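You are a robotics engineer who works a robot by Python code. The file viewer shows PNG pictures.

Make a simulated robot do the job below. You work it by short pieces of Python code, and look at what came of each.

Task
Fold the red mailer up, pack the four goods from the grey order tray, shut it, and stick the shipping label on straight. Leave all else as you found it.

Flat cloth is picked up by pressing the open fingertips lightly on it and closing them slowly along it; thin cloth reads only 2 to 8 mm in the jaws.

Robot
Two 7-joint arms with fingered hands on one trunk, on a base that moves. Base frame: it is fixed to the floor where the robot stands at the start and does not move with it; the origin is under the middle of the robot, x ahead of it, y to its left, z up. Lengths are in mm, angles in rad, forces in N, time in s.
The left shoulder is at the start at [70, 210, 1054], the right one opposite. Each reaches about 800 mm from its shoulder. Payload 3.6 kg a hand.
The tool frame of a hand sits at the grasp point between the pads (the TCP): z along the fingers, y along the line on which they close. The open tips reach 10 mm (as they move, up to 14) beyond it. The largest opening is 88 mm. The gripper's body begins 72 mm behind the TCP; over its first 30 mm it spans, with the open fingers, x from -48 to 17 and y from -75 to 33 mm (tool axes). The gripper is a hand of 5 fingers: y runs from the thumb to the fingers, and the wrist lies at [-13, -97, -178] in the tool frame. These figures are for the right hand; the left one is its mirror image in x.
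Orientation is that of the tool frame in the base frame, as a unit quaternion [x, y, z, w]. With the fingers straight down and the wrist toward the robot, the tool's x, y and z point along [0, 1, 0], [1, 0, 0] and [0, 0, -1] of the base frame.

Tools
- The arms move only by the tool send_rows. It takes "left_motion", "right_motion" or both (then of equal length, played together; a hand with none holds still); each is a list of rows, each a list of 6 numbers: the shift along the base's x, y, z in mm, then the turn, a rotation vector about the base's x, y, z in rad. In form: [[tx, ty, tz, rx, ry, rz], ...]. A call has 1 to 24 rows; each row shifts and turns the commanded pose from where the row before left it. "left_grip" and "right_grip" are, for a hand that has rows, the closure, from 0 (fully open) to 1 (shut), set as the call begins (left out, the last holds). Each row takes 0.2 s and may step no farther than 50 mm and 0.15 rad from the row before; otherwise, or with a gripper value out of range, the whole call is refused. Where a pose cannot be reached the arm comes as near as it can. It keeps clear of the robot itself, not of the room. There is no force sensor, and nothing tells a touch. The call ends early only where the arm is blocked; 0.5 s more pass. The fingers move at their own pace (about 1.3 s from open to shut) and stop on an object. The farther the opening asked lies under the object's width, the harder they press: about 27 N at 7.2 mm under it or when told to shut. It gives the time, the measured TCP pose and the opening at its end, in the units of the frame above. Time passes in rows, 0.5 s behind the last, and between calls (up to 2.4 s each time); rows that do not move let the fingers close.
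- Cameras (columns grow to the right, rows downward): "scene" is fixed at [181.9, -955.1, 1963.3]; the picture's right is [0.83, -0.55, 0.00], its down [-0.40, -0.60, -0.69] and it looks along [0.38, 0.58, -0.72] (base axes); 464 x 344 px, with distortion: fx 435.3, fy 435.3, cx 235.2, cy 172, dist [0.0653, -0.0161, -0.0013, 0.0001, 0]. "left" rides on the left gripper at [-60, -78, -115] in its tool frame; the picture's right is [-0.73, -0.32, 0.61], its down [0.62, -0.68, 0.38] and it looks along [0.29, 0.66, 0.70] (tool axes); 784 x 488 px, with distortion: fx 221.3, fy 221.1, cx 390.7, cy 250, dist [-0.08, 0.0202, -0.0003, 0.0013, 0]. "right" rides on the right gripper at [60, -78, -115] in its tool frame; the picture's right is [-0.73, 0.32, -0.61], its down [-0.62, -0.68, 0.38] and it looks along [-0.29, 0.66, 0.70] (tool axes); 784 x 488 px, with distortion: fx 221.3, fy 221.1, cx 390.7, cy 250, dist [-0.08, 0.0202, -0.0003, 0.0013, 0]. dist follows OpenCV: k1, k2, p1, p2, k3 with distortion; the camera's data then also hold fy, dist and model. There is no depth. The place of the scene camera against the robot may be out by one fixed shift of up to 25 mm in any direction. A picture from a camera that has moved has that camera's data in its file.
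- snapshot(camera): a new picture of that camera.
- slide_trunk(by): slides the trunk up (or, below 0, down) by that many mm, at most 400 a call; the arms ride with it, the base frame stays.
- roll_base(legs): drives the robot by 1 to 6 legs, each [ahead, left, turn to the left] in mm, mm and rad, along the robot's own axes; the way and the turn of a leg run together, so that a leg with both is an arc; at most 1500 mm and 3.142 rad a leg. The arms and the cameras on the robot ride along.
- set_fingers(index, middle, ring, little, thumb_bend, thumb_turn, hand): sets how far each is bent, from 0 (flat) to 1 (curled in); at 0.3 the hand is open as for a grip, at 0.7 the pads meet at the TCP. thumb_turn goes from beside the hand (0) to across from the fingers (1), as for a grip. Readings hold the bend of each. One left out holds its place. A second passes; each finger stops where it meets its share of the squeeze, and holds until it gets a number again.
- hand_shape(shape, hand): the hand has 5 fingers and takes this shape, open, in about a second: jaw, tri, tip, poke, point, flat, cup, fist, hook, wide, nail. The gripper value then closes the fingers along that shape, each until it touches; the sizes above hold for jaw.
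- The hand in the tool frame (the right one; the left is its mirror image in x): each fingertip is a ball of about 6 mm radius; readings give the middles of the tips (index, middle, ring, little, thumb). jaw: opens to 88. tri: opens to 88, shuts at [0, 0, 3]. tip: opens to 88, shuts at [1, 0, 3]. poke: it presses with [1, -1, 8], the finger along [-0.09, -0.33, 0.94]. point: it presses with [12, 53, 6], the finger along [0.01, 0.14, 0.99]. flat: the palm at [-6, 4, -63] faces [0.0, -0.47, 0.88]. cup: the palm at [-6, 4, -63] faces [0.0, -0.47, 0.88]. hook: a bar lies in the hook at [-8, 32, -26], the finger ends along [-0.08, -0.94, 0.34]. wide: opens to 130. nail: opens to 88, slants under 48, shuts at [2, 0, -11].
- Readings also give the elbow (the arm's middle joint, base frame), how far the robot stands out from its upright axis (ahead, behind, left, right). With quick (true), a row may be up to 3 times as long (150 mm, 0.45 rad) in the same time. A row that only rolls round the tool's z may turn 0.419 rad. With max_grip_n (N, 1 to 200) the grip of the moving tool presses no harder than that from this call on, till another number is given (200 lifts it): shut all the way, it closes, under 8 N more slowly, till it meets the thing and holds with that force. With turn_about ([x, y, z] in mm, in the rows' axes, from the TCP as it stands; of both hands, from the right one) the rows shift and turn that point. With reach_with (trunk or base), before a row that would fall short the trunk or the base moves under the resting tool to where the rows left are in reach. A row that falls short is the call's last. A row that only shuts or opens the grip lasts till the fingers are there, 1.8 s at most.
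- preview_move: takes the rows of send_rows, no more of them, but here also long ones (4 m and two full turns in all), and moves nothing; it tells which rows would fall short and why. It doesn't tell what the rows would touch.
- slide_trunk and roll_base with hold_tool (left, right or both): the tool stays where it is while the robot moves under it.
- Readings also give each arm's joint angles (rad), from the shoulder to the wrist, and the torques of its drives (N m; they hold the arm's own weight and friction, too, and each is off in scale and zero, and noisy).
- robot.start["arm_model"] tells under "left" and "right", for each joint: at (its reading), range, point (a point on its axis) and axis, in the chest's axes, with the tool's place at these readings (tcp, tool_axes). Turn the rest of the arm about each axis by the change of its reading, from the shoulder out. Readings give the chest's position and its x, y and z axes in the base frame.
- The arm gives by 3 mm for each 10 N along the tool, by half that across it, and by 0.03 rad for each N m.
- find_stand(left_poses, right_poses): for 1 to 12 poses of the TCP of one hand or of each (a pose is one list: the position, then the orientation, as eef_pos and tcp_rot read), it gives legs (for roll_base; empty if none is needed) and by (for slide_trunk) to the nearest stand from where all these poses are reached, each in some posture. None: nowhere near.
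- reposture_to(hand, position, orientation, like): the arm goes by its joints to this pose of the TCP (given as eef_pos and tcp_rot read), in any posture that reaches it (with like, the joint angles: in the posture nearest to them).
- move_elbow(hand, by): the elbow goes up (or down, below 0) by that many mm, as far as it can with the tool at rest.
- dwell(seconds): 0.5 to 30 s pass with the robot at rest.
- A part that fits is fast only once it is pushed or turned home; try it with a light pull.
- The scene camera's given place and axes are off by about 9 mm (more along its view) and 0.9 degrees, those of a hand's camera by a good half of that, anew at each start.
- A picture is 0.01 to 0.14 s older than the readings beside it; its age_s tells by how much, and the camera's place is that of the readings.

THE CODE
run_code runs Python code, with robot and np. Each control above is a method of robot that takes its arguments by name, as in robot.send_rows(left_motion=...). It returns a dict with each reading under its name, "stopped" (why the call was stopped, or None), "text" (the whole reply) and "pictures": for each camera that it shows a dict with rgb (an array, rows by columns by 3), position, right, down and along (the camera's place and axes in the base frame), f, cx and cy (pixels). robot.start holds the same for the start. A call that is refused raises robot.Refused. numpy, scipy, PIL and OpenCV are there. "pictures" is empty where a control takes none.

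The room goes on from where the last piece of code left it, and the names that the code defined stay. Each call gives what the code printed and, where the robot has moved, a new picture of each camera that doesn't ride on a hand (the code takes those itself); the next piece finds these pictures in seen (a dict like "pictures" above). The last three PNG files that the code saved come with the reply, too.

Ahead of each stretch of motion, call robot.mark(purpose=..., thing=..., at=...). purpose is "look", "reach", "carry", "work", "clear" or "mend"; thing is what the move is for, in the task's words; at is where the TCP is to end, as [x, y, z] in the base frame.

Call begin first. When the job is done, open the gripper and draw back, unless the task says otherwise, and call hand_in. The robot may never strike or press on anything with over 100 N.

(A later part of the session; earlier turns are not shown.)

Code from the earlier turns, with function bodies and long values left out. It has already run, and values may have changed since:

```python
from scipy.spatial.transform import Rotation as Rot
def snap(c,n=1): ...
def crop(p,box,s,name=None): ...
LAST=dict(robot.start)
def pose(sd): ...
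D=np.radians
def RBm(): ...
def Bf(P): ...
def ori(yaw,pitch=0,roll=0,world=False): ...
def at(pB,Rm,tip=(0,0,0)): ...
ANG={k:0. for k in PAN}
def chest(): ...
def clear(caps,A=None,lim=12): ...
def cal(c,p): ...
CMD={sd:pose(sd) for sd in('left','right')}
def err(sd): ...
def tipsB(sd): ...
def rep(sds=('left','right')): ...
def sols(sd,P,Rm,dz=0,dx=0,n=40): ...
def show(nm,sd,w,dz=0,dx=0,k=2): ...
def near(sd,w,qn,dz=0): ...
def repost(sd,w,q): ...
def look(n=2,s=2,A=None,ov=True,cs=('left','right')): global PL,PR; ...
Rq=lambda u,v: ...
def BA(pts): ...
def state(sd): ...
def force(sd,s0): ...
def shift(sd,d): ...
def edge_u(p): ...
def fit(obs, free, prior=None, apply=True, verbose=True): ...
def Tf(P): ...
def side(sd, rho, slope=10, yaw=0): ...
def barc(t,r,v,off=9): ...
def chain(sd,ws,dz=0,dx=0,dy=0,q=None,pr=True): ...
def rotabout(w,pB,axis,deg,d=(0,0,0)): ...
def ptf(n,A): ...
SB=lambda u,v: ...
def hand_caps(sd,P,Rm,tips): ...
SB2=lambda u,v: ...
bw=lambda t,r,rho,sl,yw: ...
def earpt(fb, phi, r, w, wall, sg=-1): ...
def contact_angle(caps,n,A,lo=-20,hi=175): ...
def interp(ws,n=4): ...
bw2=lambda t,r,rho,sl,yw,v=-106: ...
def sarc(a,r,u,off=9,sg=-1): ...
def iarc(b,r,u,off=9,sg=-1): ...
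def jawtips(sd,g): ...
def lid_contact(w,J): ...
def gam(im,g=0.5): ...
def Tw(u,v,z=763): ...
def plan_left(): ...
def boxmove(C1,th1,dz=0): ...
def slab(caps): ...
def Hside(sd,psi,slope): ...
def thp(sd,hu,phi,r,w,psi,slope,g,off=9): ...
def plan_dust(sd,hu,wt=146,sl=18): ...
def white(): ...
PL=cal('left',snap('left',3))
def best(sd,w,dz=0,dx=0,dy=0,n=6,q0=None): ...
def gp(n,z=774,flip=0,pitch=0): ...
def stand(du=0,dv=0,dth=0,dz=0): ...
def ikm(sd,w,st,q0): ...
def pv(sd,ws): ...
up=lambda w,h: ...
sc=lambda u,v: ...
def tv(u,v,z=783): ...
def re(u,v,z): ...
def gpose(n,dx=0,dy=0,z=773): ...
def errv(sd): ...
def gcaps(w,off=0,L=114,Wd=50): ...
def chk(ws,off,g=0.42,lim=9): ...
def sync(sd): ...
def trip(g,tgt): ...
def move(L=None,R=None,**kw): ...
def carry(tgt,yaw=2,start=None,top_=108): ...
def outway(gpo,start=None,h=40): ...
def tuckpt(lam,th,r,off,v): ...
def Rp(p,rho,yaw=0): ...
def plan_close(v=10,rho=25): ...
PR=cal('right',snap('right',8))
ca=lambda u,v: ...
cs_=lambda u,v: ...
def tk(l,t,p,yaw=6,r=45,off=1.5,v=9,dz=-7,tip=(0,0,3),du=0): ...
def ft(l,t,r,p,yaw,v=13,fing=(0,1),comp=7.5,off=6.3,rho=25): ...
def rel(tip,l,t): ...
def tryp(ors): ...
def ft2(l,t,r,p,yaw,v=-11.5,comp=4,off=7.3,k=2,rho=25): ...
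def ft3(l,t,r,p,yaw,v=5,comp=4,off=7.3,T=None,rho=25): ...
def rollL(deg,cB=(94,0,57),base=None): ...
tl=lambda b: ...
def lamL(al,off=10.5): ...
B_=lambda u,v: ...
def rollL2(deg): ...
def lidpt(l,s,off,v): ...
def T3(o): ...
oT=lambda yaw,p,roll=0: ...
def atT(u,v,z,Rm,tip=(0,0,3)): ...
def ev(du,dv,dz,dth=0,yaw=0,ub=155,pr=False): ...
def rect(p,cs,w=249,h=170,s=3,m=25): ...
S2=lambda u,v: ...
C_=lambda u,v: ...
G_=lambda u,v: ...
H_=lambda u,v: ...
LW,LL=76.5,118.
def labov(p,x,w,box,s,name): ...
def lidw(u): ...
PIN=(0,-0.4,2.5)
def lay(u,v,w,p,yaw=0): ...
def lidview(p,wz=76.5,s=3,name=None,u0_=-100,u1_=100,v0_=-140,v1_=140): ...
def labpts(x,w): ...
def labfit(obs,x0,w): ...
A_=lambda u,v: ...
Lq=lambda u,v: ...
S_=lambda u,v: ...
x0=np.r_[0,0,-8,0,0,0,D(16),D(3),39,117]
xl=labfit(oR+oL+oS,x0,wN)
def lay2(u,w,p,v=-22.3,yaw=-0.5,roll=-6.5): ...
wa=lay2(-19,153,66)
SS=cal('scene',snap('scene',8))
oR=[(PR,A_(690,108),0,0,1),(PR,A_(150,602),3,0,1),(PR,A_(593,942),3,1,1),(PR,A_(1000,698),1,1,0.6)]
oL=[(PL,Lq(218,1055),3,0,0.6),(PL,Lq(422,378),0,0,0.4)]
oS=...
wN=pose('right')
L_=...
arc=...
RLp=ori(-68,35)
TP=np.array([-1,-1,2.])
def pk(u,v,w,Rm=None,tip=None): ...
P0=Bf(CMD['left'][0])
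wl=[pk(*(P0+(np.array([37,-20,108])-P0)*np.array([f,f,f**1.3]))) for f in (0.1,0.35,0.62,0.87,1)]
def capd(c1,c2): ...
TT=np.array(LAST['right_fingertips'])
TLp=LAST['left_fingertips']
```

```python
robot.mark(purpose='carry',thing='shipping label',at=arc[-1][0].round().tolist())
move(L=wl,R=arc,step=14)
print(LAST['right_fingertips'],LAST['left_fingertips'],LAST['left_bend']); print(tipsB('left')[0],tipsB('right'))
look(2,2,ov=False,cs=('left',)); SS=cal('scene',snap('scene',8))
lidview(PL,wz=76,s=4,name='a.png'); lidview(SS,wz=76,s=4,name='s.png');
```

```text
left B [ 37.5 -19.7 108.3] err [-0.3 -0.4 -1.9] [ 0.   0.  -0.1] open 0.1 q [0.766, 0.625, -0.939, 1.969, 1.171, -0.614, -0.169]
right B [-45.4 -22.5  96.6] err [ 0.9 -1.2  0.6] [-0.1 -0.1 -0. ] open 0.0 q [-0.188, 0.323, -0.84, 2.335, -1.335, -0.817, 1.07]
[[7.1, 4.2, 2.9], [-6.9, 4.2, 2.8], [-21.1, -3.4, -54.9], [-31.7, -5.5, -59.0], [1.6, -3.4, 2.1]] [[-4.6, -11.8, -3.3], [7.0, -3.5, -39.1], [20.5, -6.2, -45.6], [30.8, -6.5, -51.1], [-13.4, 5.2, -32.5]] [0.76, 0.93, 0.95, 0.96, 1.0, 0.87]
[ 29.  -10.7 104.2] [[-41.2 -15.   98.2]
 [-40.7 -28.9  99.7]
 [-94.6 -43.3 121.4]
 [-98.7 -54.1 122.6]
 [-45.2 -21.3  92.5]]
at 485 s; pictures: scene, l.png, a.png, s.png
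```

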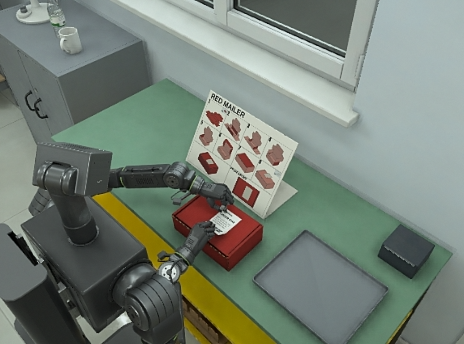

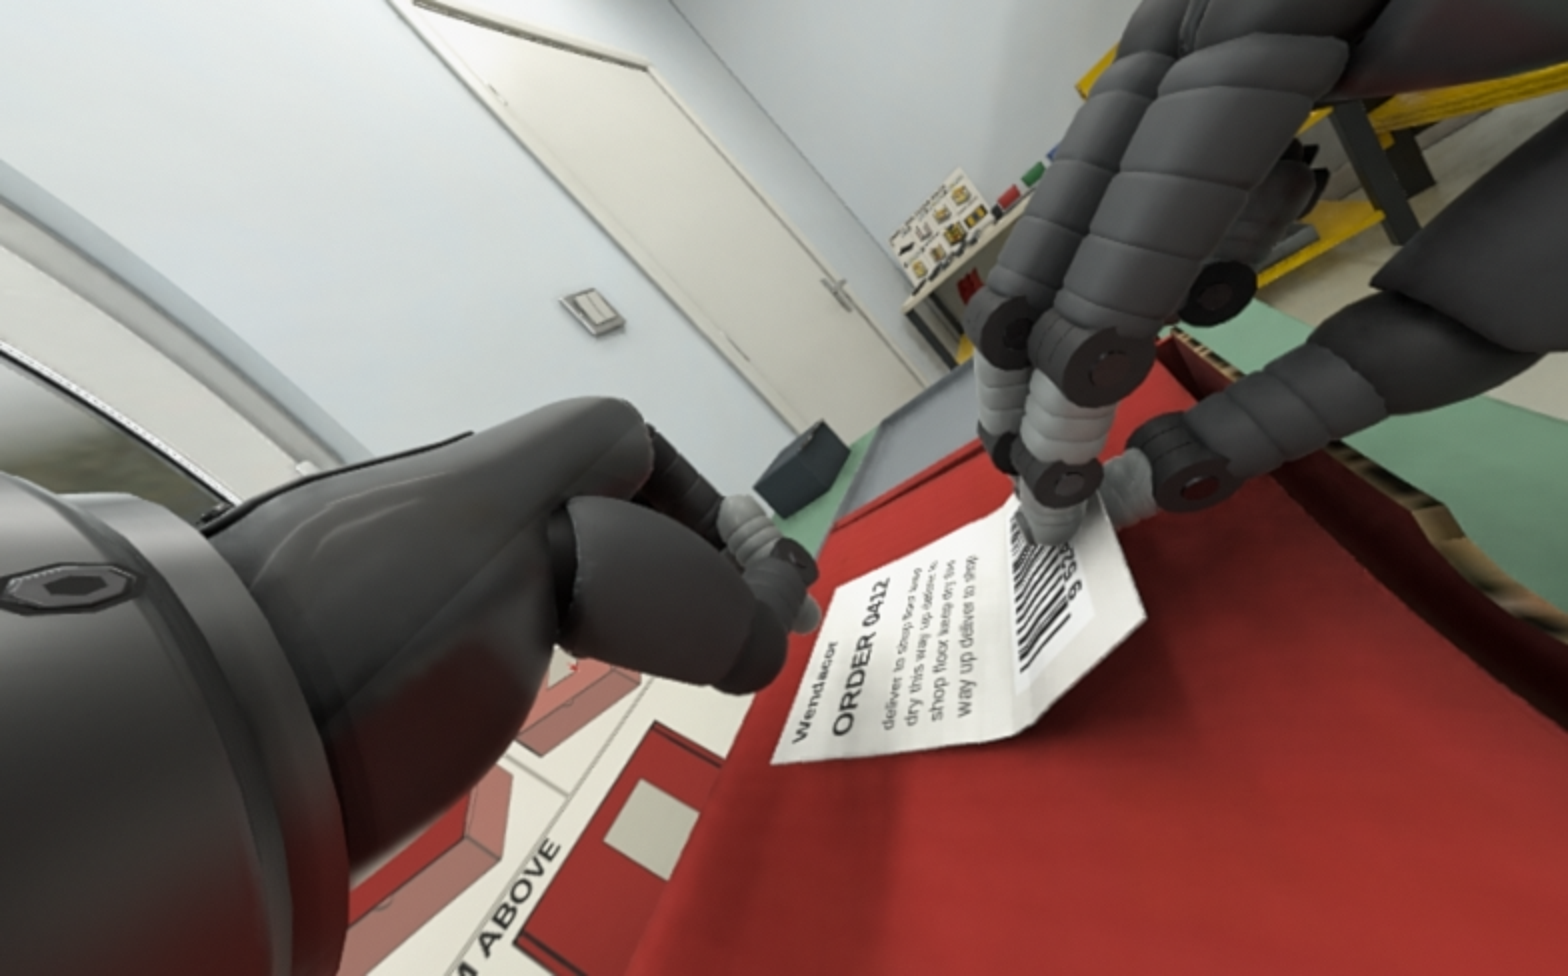

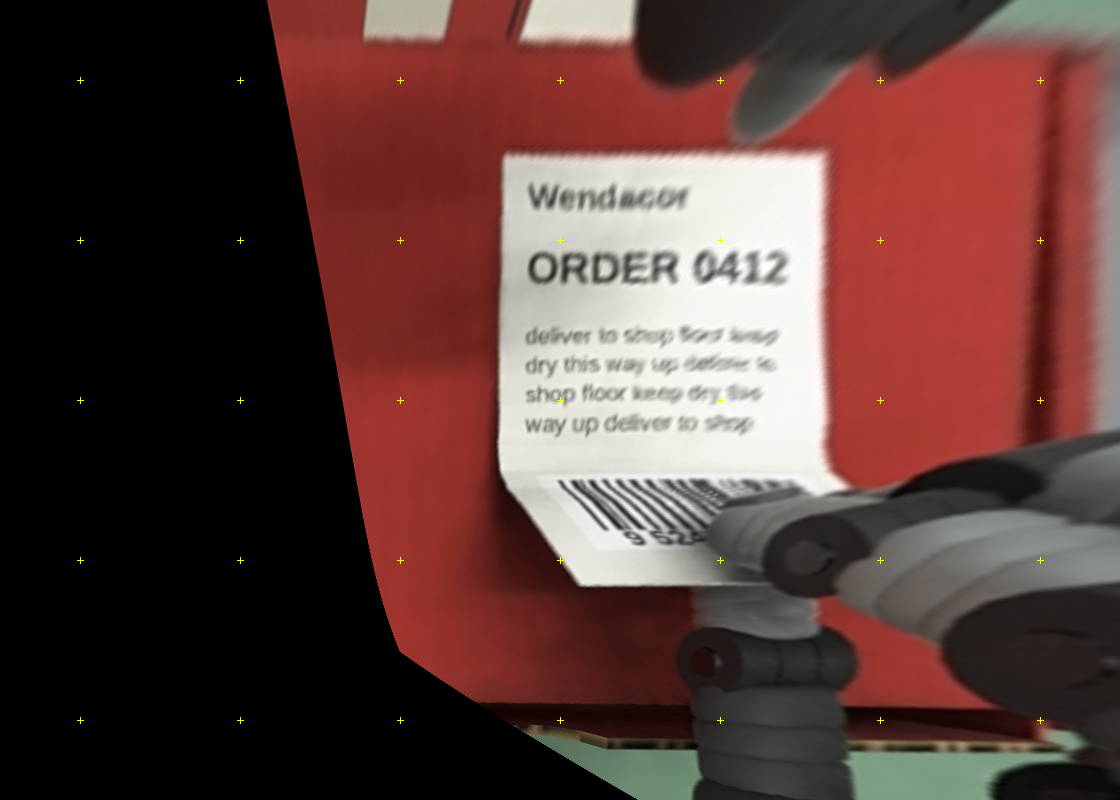

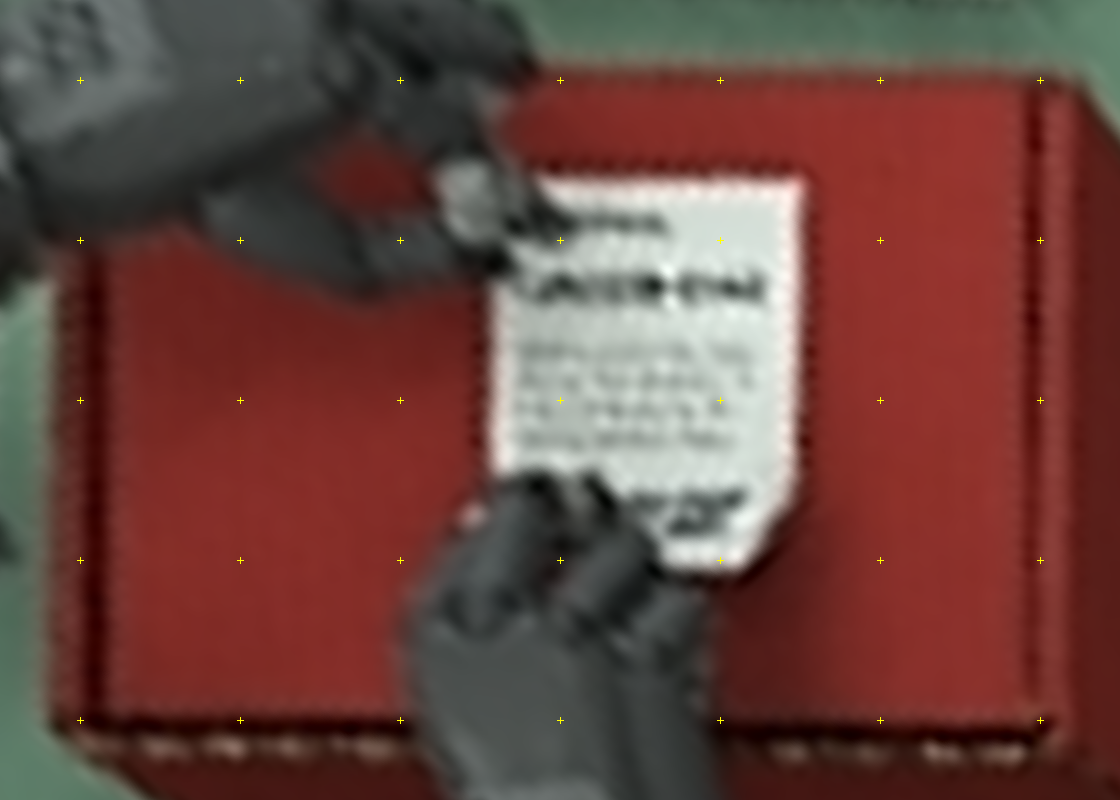

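```python
TP=np.array(LAST['left_fingertips'][0]); TLp=LAST['left_fingertips']; TT=np.array(LAST['right_fingertips'])
for u in (0,4,8): print(u,capd(hand_caps('left',*pk(u,-21,82),TLp),hand_caps('right',*pose('right'),TT)),[Bf(pk(u,-21,82)[0]+RLp@np.array(t)).round().tolist() for t in TLp])
print([(n,Bf(a).round().tolist(),Bf(b).round().tolist()) for n,a,b,r in hand_caps('right',*pose('right'),TT) if n in('f0','t0','f1')])
```

```text
0 (18, 't4', 't0') [[-0.0, -21.0, 82.0], [6.0, -4.0, 116.0], [16.0, 7.0, 120.0], [24.0, 14.0, 124.0], [-9.0, -22.0, 116.0]]
4 (22, 't4', 't0') [[4.0, -21.0, 82.0], [10.0, -4.0, 116.0], [20.0, 7.0, 120.0], [28.0, 14.0, 124.0], [-5.0, -22.0, 116.0]]
8 (26, 't4', 't0') [[8.0, -21.0, 82.0], [14.0, -4.0, 116.0], [24.0, 7.0, 120.0], [32.0, 14.0, 124.0], [-1.0, -22.0, 116.0]]
[('f0', [-89.0, -16.0, 142.0], [-53.0, -14.0, 133.0]), ('t0', [-53.0, -14.0, 133.0], [-41.0, -15.0, 98.0]), ('f1', [-87.0, -29.0, 145.0], [-51.0, -27.0, 135.0])]
at 485 s; pictures: none, as the robot has not moved
```

```python
robot.mark(purpose='work',thing='shipping label',at=pk(0,-21,80)[0].round().tolist())
move(L=[pk(6,-19,93),pk(0,-21,87)],step=12,quiet=True); sL=state('left'); eL=errv('left'); print(tipsB('left')[0],eL)
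move(L=[pk(0,-21,78.5)],step=3)
print(tipsB('left')[0],force('left',sL),LAST['left_fingertips'][0])
look(2,2,ov=False,cs=('left',)); crop(PR,(170,150,520,450),4,'a.png')
```

```text
[  1.8 -23.8  86.2] [ 0.61  -0.795 -0.365]
left B [  9.4 -30.3  84.3] err [ 0.9 -0.3  1.7] [-0.2 -0.2 -0.1] open 0.1 q [0.674, 0.616, -0.955, 2.033, 1.025, -0.593, -0.098]
[  2.  -24.9  80. ] (array([-1.4, -2.3,  6. ]), array([ 0.8,  0.5, -5.7])) [-4.9, -8.8, -1.0]
at 487 s; pictures: scene, l.png, a.png
```

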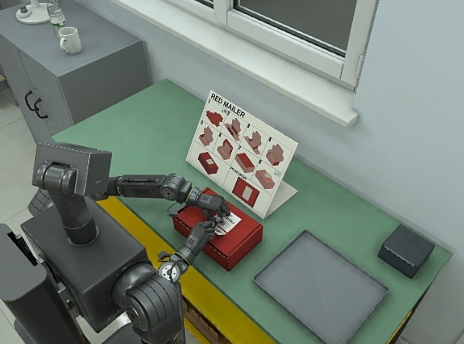

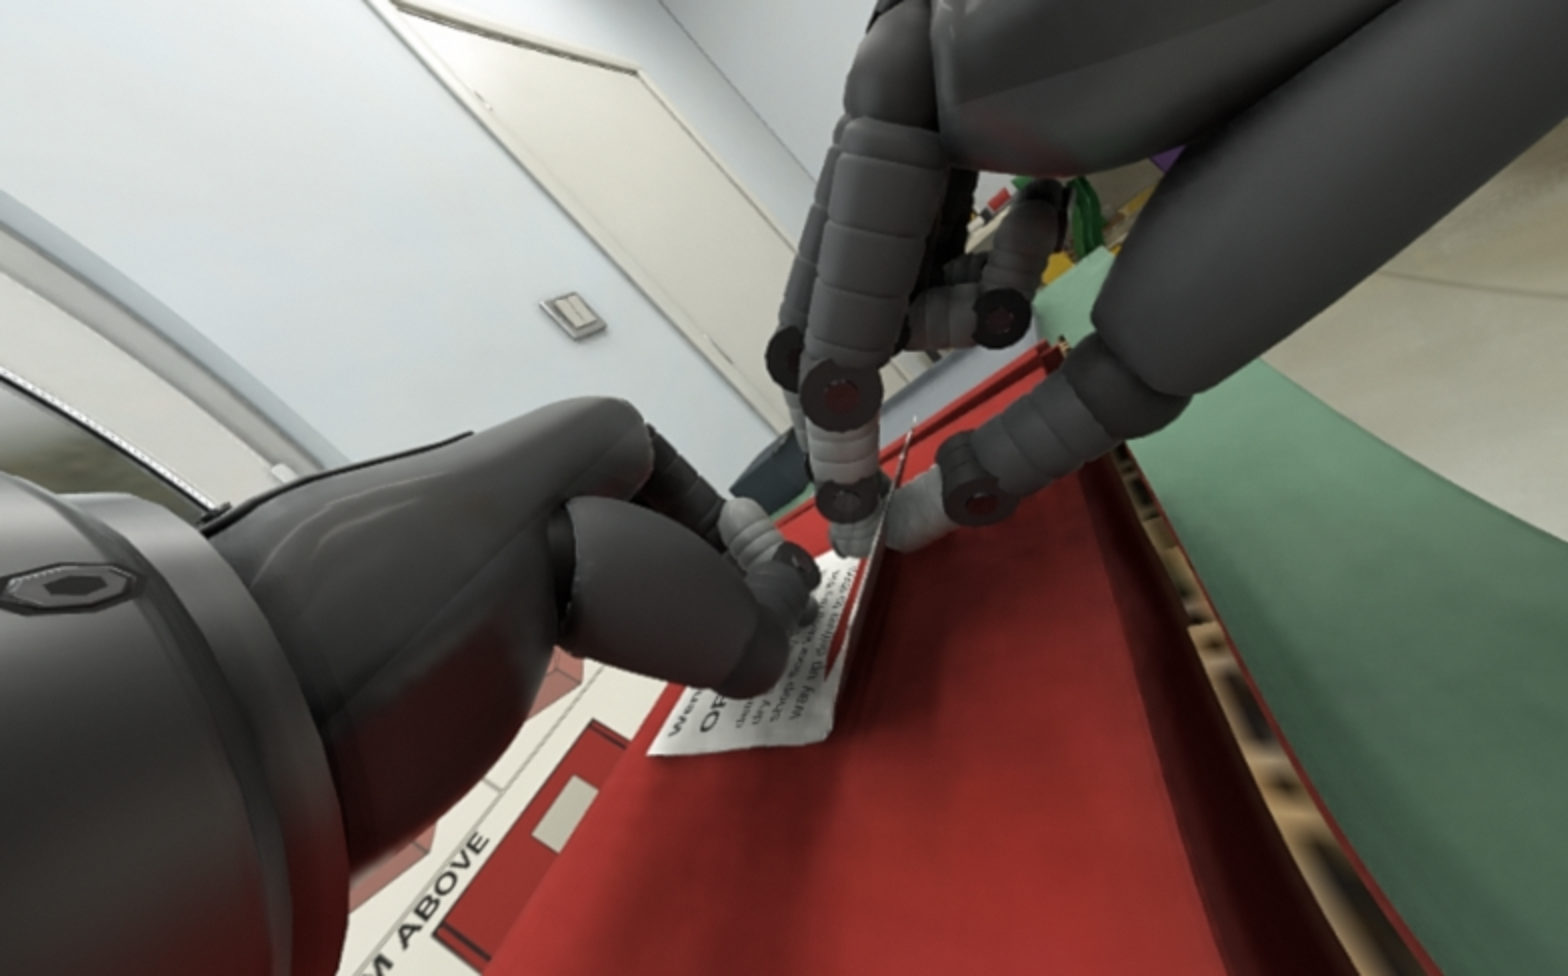

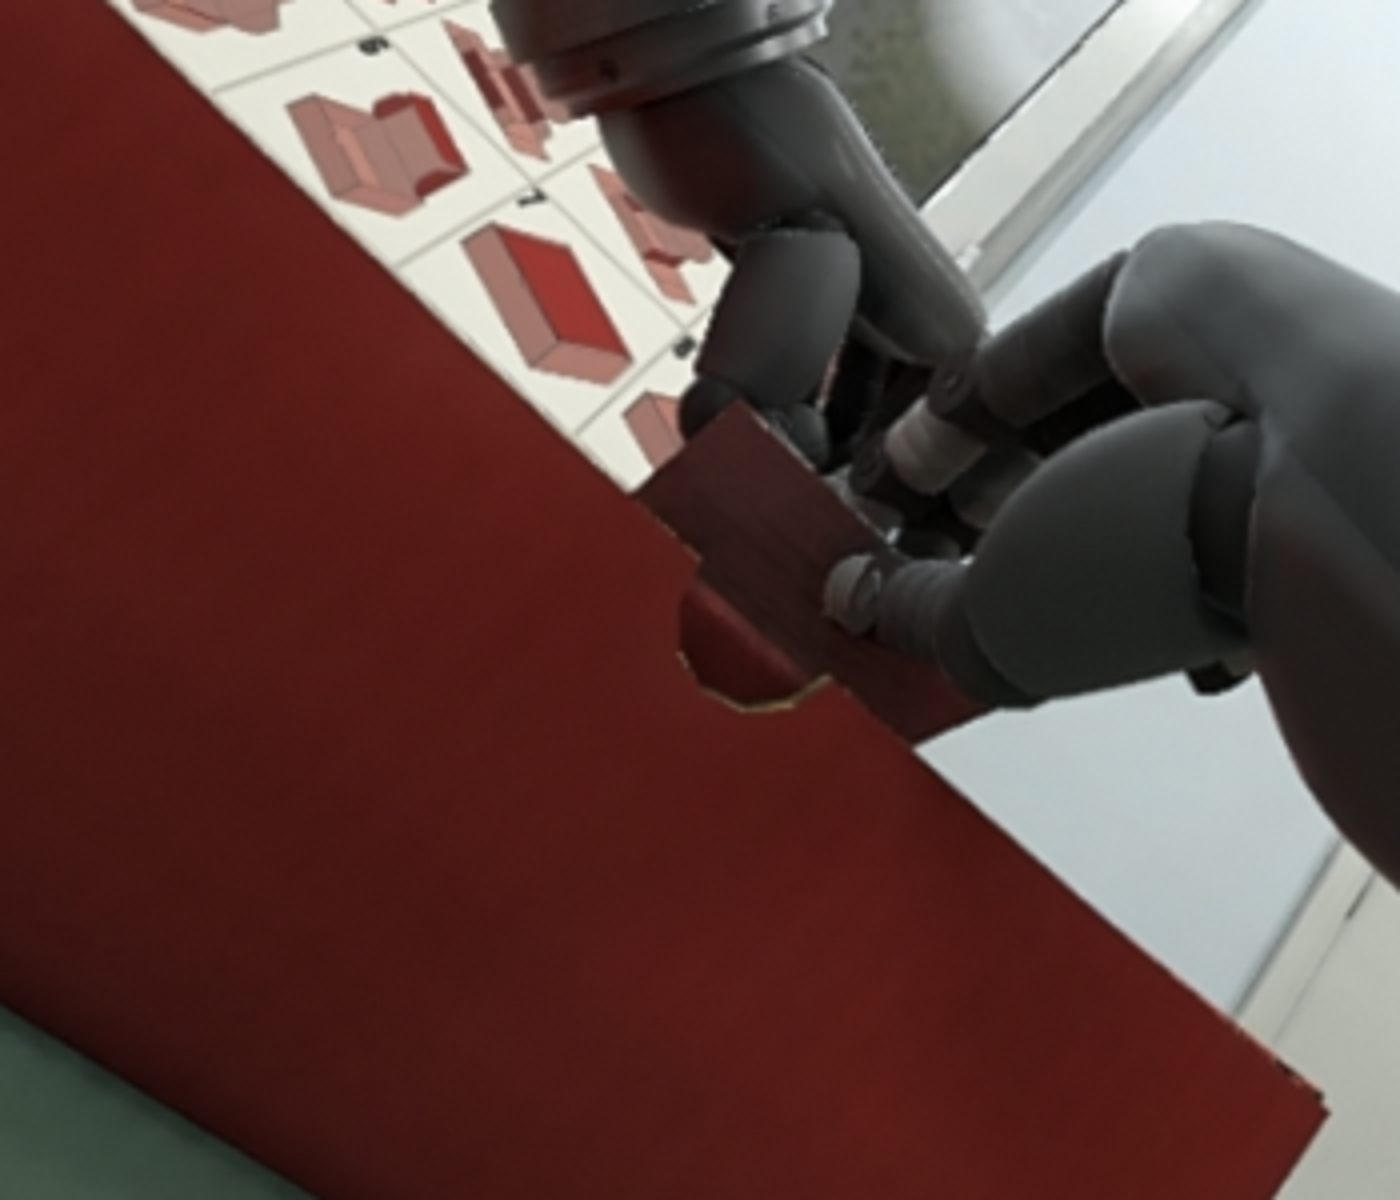

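```python
robot.mark(purpose='work',thing='shipping label',at=pk(44,-20,78.5)[0].round().tolist())
move(L=[pk(44,-20,78.5)],step=7); rep(['right'])
print(tipsB('left')[0],force('left',sL),LAST['left_fingertips'][0])
look(2,2,ov=False,cs=('left',)); SS=cal('scene',snap('scene',8))
lidview(PL,wz=76,s=4,name='a.png'); lidview(SS,wz=76,s=4,name='s.png');
```

```text
left B [ 52.  -28.3  84.7] err [-0.6  0.7  2.1] [-0.1 -0.  -0.2] open 0.1 q [0.77, 0.586, -0.983, 1.866, 1.218, -0.559, -0.264]
right B [-44.6 -21.   94.8] err [ 1.7  0.2 -1.2] [ 0.1 -0.1  0.1] open 0.0 q [-0.187, 0.323, -0.838, 2.332, -1.333, -0.815, 1.073]
[ 49.9 -28.8  81.6] (array([-2.6, -0.2,  3.7]), array([43.8,  2.6, -6.2])) [-2.2, -2.0, 2.4]
at 489 s; pictures: scene, l.png, a.png, s.png
```

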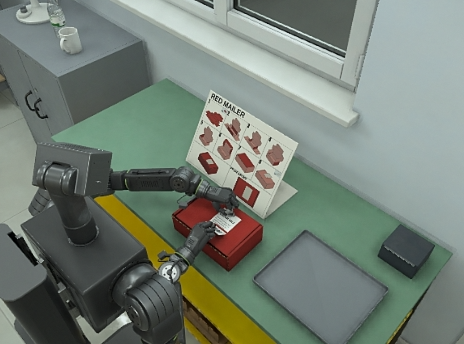

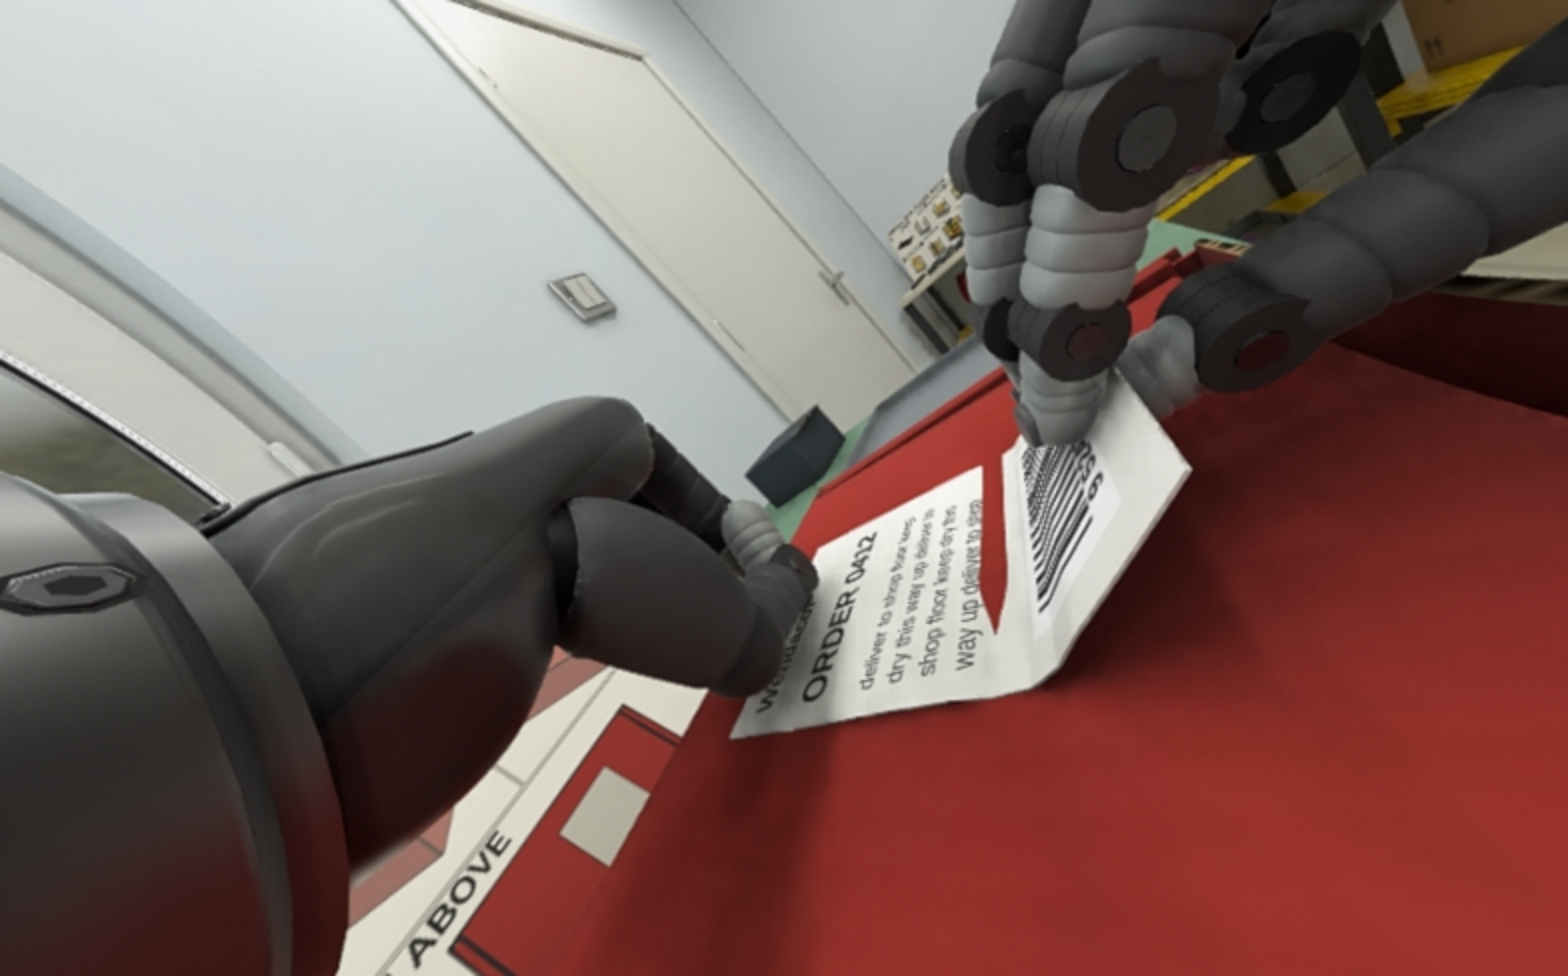

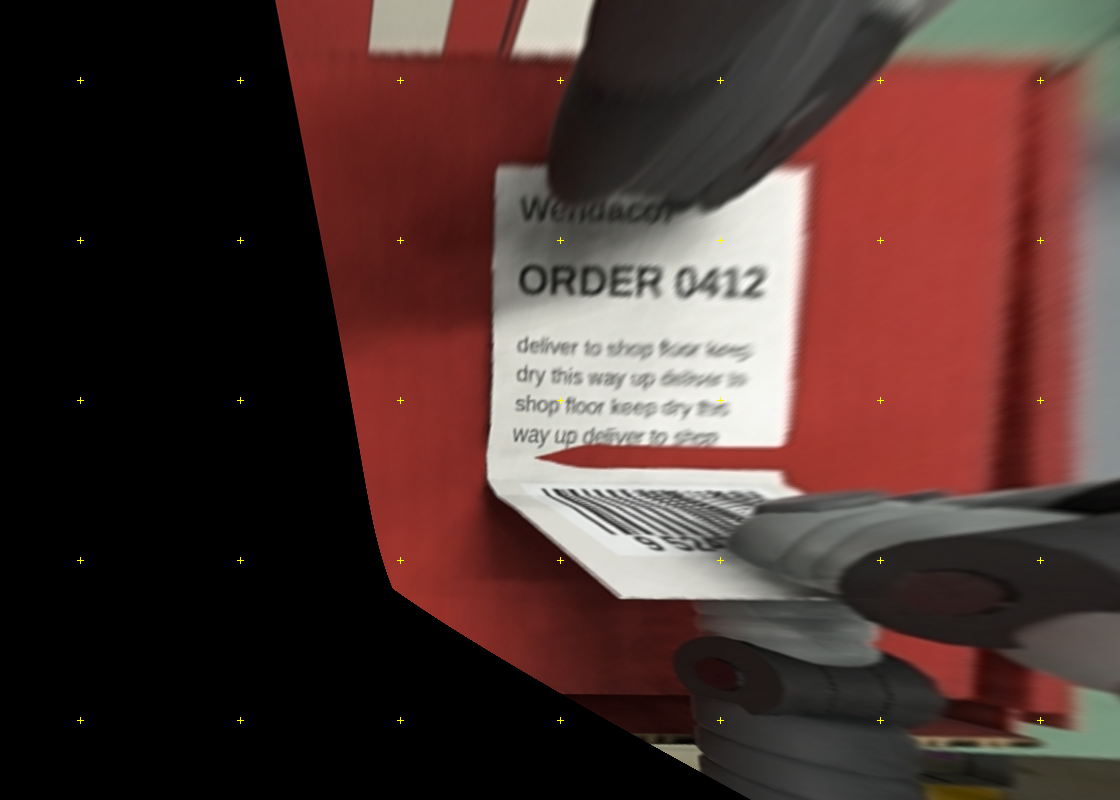

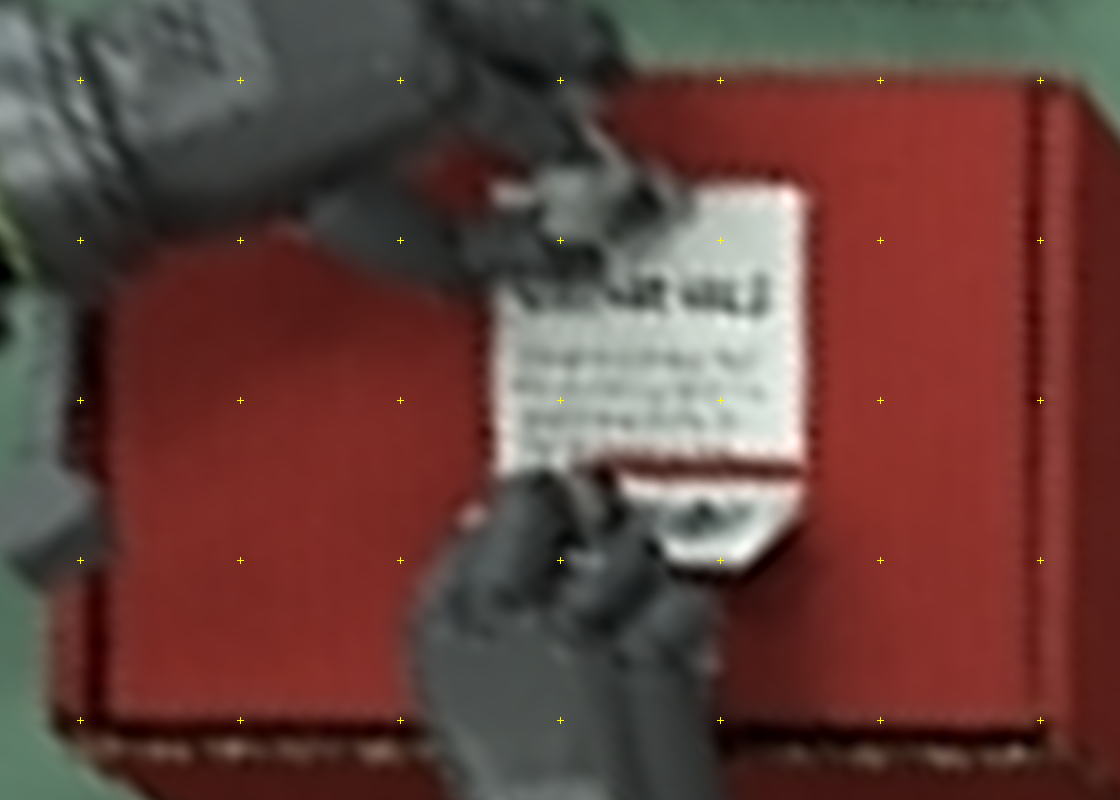

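```python
P,Rm=CMD['right']; z=Rm[:,2]
wo=[(P+[0,0,1.5],Rm),(P-z*16+[0,0,2],Rm),(P-z*50+[0,0,-2]-RBm()[:,1]*8,Rm)]
print(pv('right',wo)[:60]); chain('right',wo)
robot.mark(purpose='clear',thing='shipping label',at=wo[-1][0].round().tolist())
move(R=wo,rg=0.86,step=12,nmin=2)
print(tipsB('right')[[0,1,4]],tipsB('left')[0])
look(2,2,ov=False,cs=('left',)); SS=cal('scene',snap('scene',8))
lidview(PL,wz=75.5,s=4,name='a.png'); lidview(SS,wz=75.5,s=4,name='s.png');
```

```text
every row is in reach
right fingertips at the last pose, as 
[-0.19  0.32 -0.84  2.34 -1.32 -0.82  1.06] err 0.0 0.0 mg 0.18 elb [ -275. -1136.] 773.0 wr [-105. -914.] 860.0
[-0.22  0.33 -0.86  2.38 -1.34 -0.83  1.03] err 0.0 0.0 mg 0.13 elb [ -285. -1137.] 775.0 wr [-119. -914.] 868.0
[-0.29  0.37 -0.9   2.48 -1.4  -0.85  1.02] err 0.0 0.0 mg 0.03 elb [ -307. -1150.] 783.0 wr [-149. -924.] 880.0
right B [-89.2 -28.8 118.4] err [1.2 0.  0.9] [-0.1 -0.1 -0. ] open 13.3 q [-0.29, 0.379, -0.906, 2.482, -1.403, -0.864, 1.023]
[[-81.6 -20.  126.7]
 [-80.5 -34.7 128.6]
 [-93.6 -30.2 105.4]] [ 52.4 -31.   79.8]
at 493 s; pictures: scene, l.png, a.png, s.png
```

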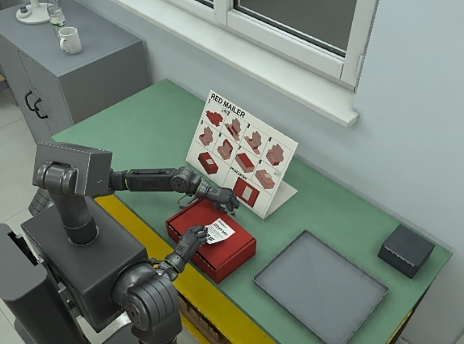

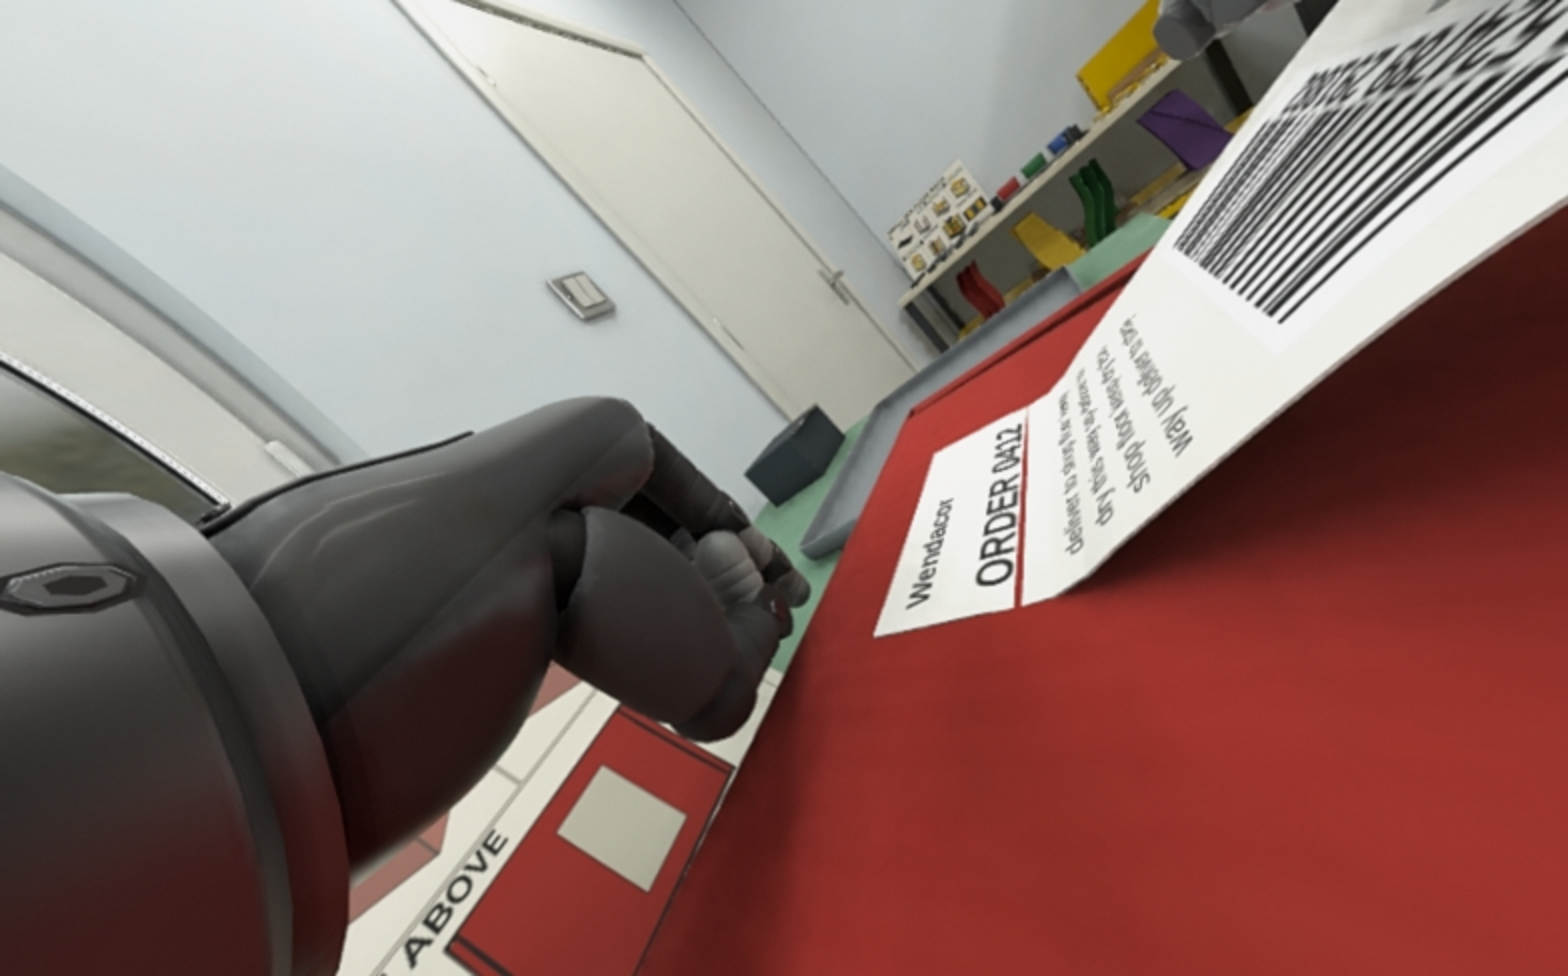

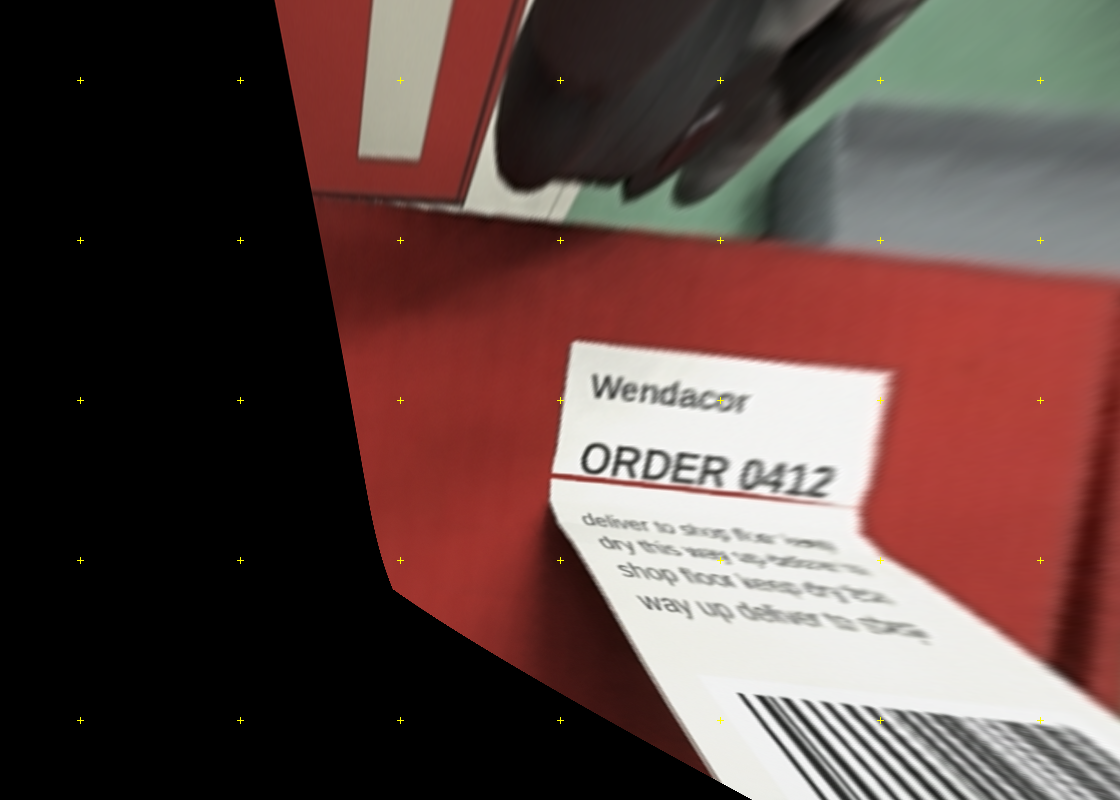

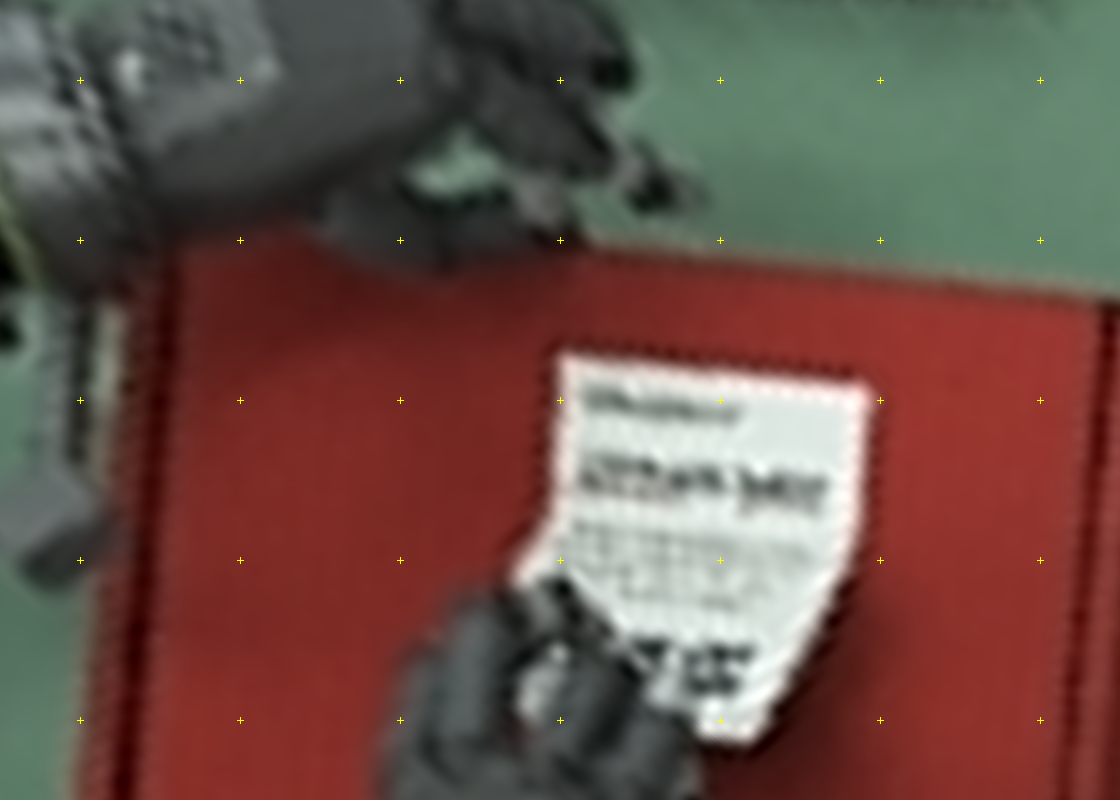

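```python
print(LAST['left_fingertips'],LAST['left_bend'],LAST['right_fingertips'],LAST['right_bend'])
crop(SS,(155,180,270,295),9,'s.png'); crop(PR,(170,150,520,450),4,'a.png'); crop(PR,(0,0,784,488),2,'r.png')
```

```text
[[-1.7, 1.0, 3.0], [7.0, -3.5, -39.1], [20.5, -6.2, -45.6], [30.8, -6.5, -51.1], [-5.0, -2.7, -33.3]] [0.71, 0.93, 0.95, 0.96, 1.0, 1.0] [[7.6, 11.8, 2.8], [-7.3, 12.4, 3.0], [-20.5, -5.6, -46.1], [-31.0, -6.0, -52.0], [0.2, -13.6, 2.2]] [0.65, 0.65, 0.95, 0.97, 0.64, 1.0]
at 493 s; pictures: s.png, a.png, r.png
```

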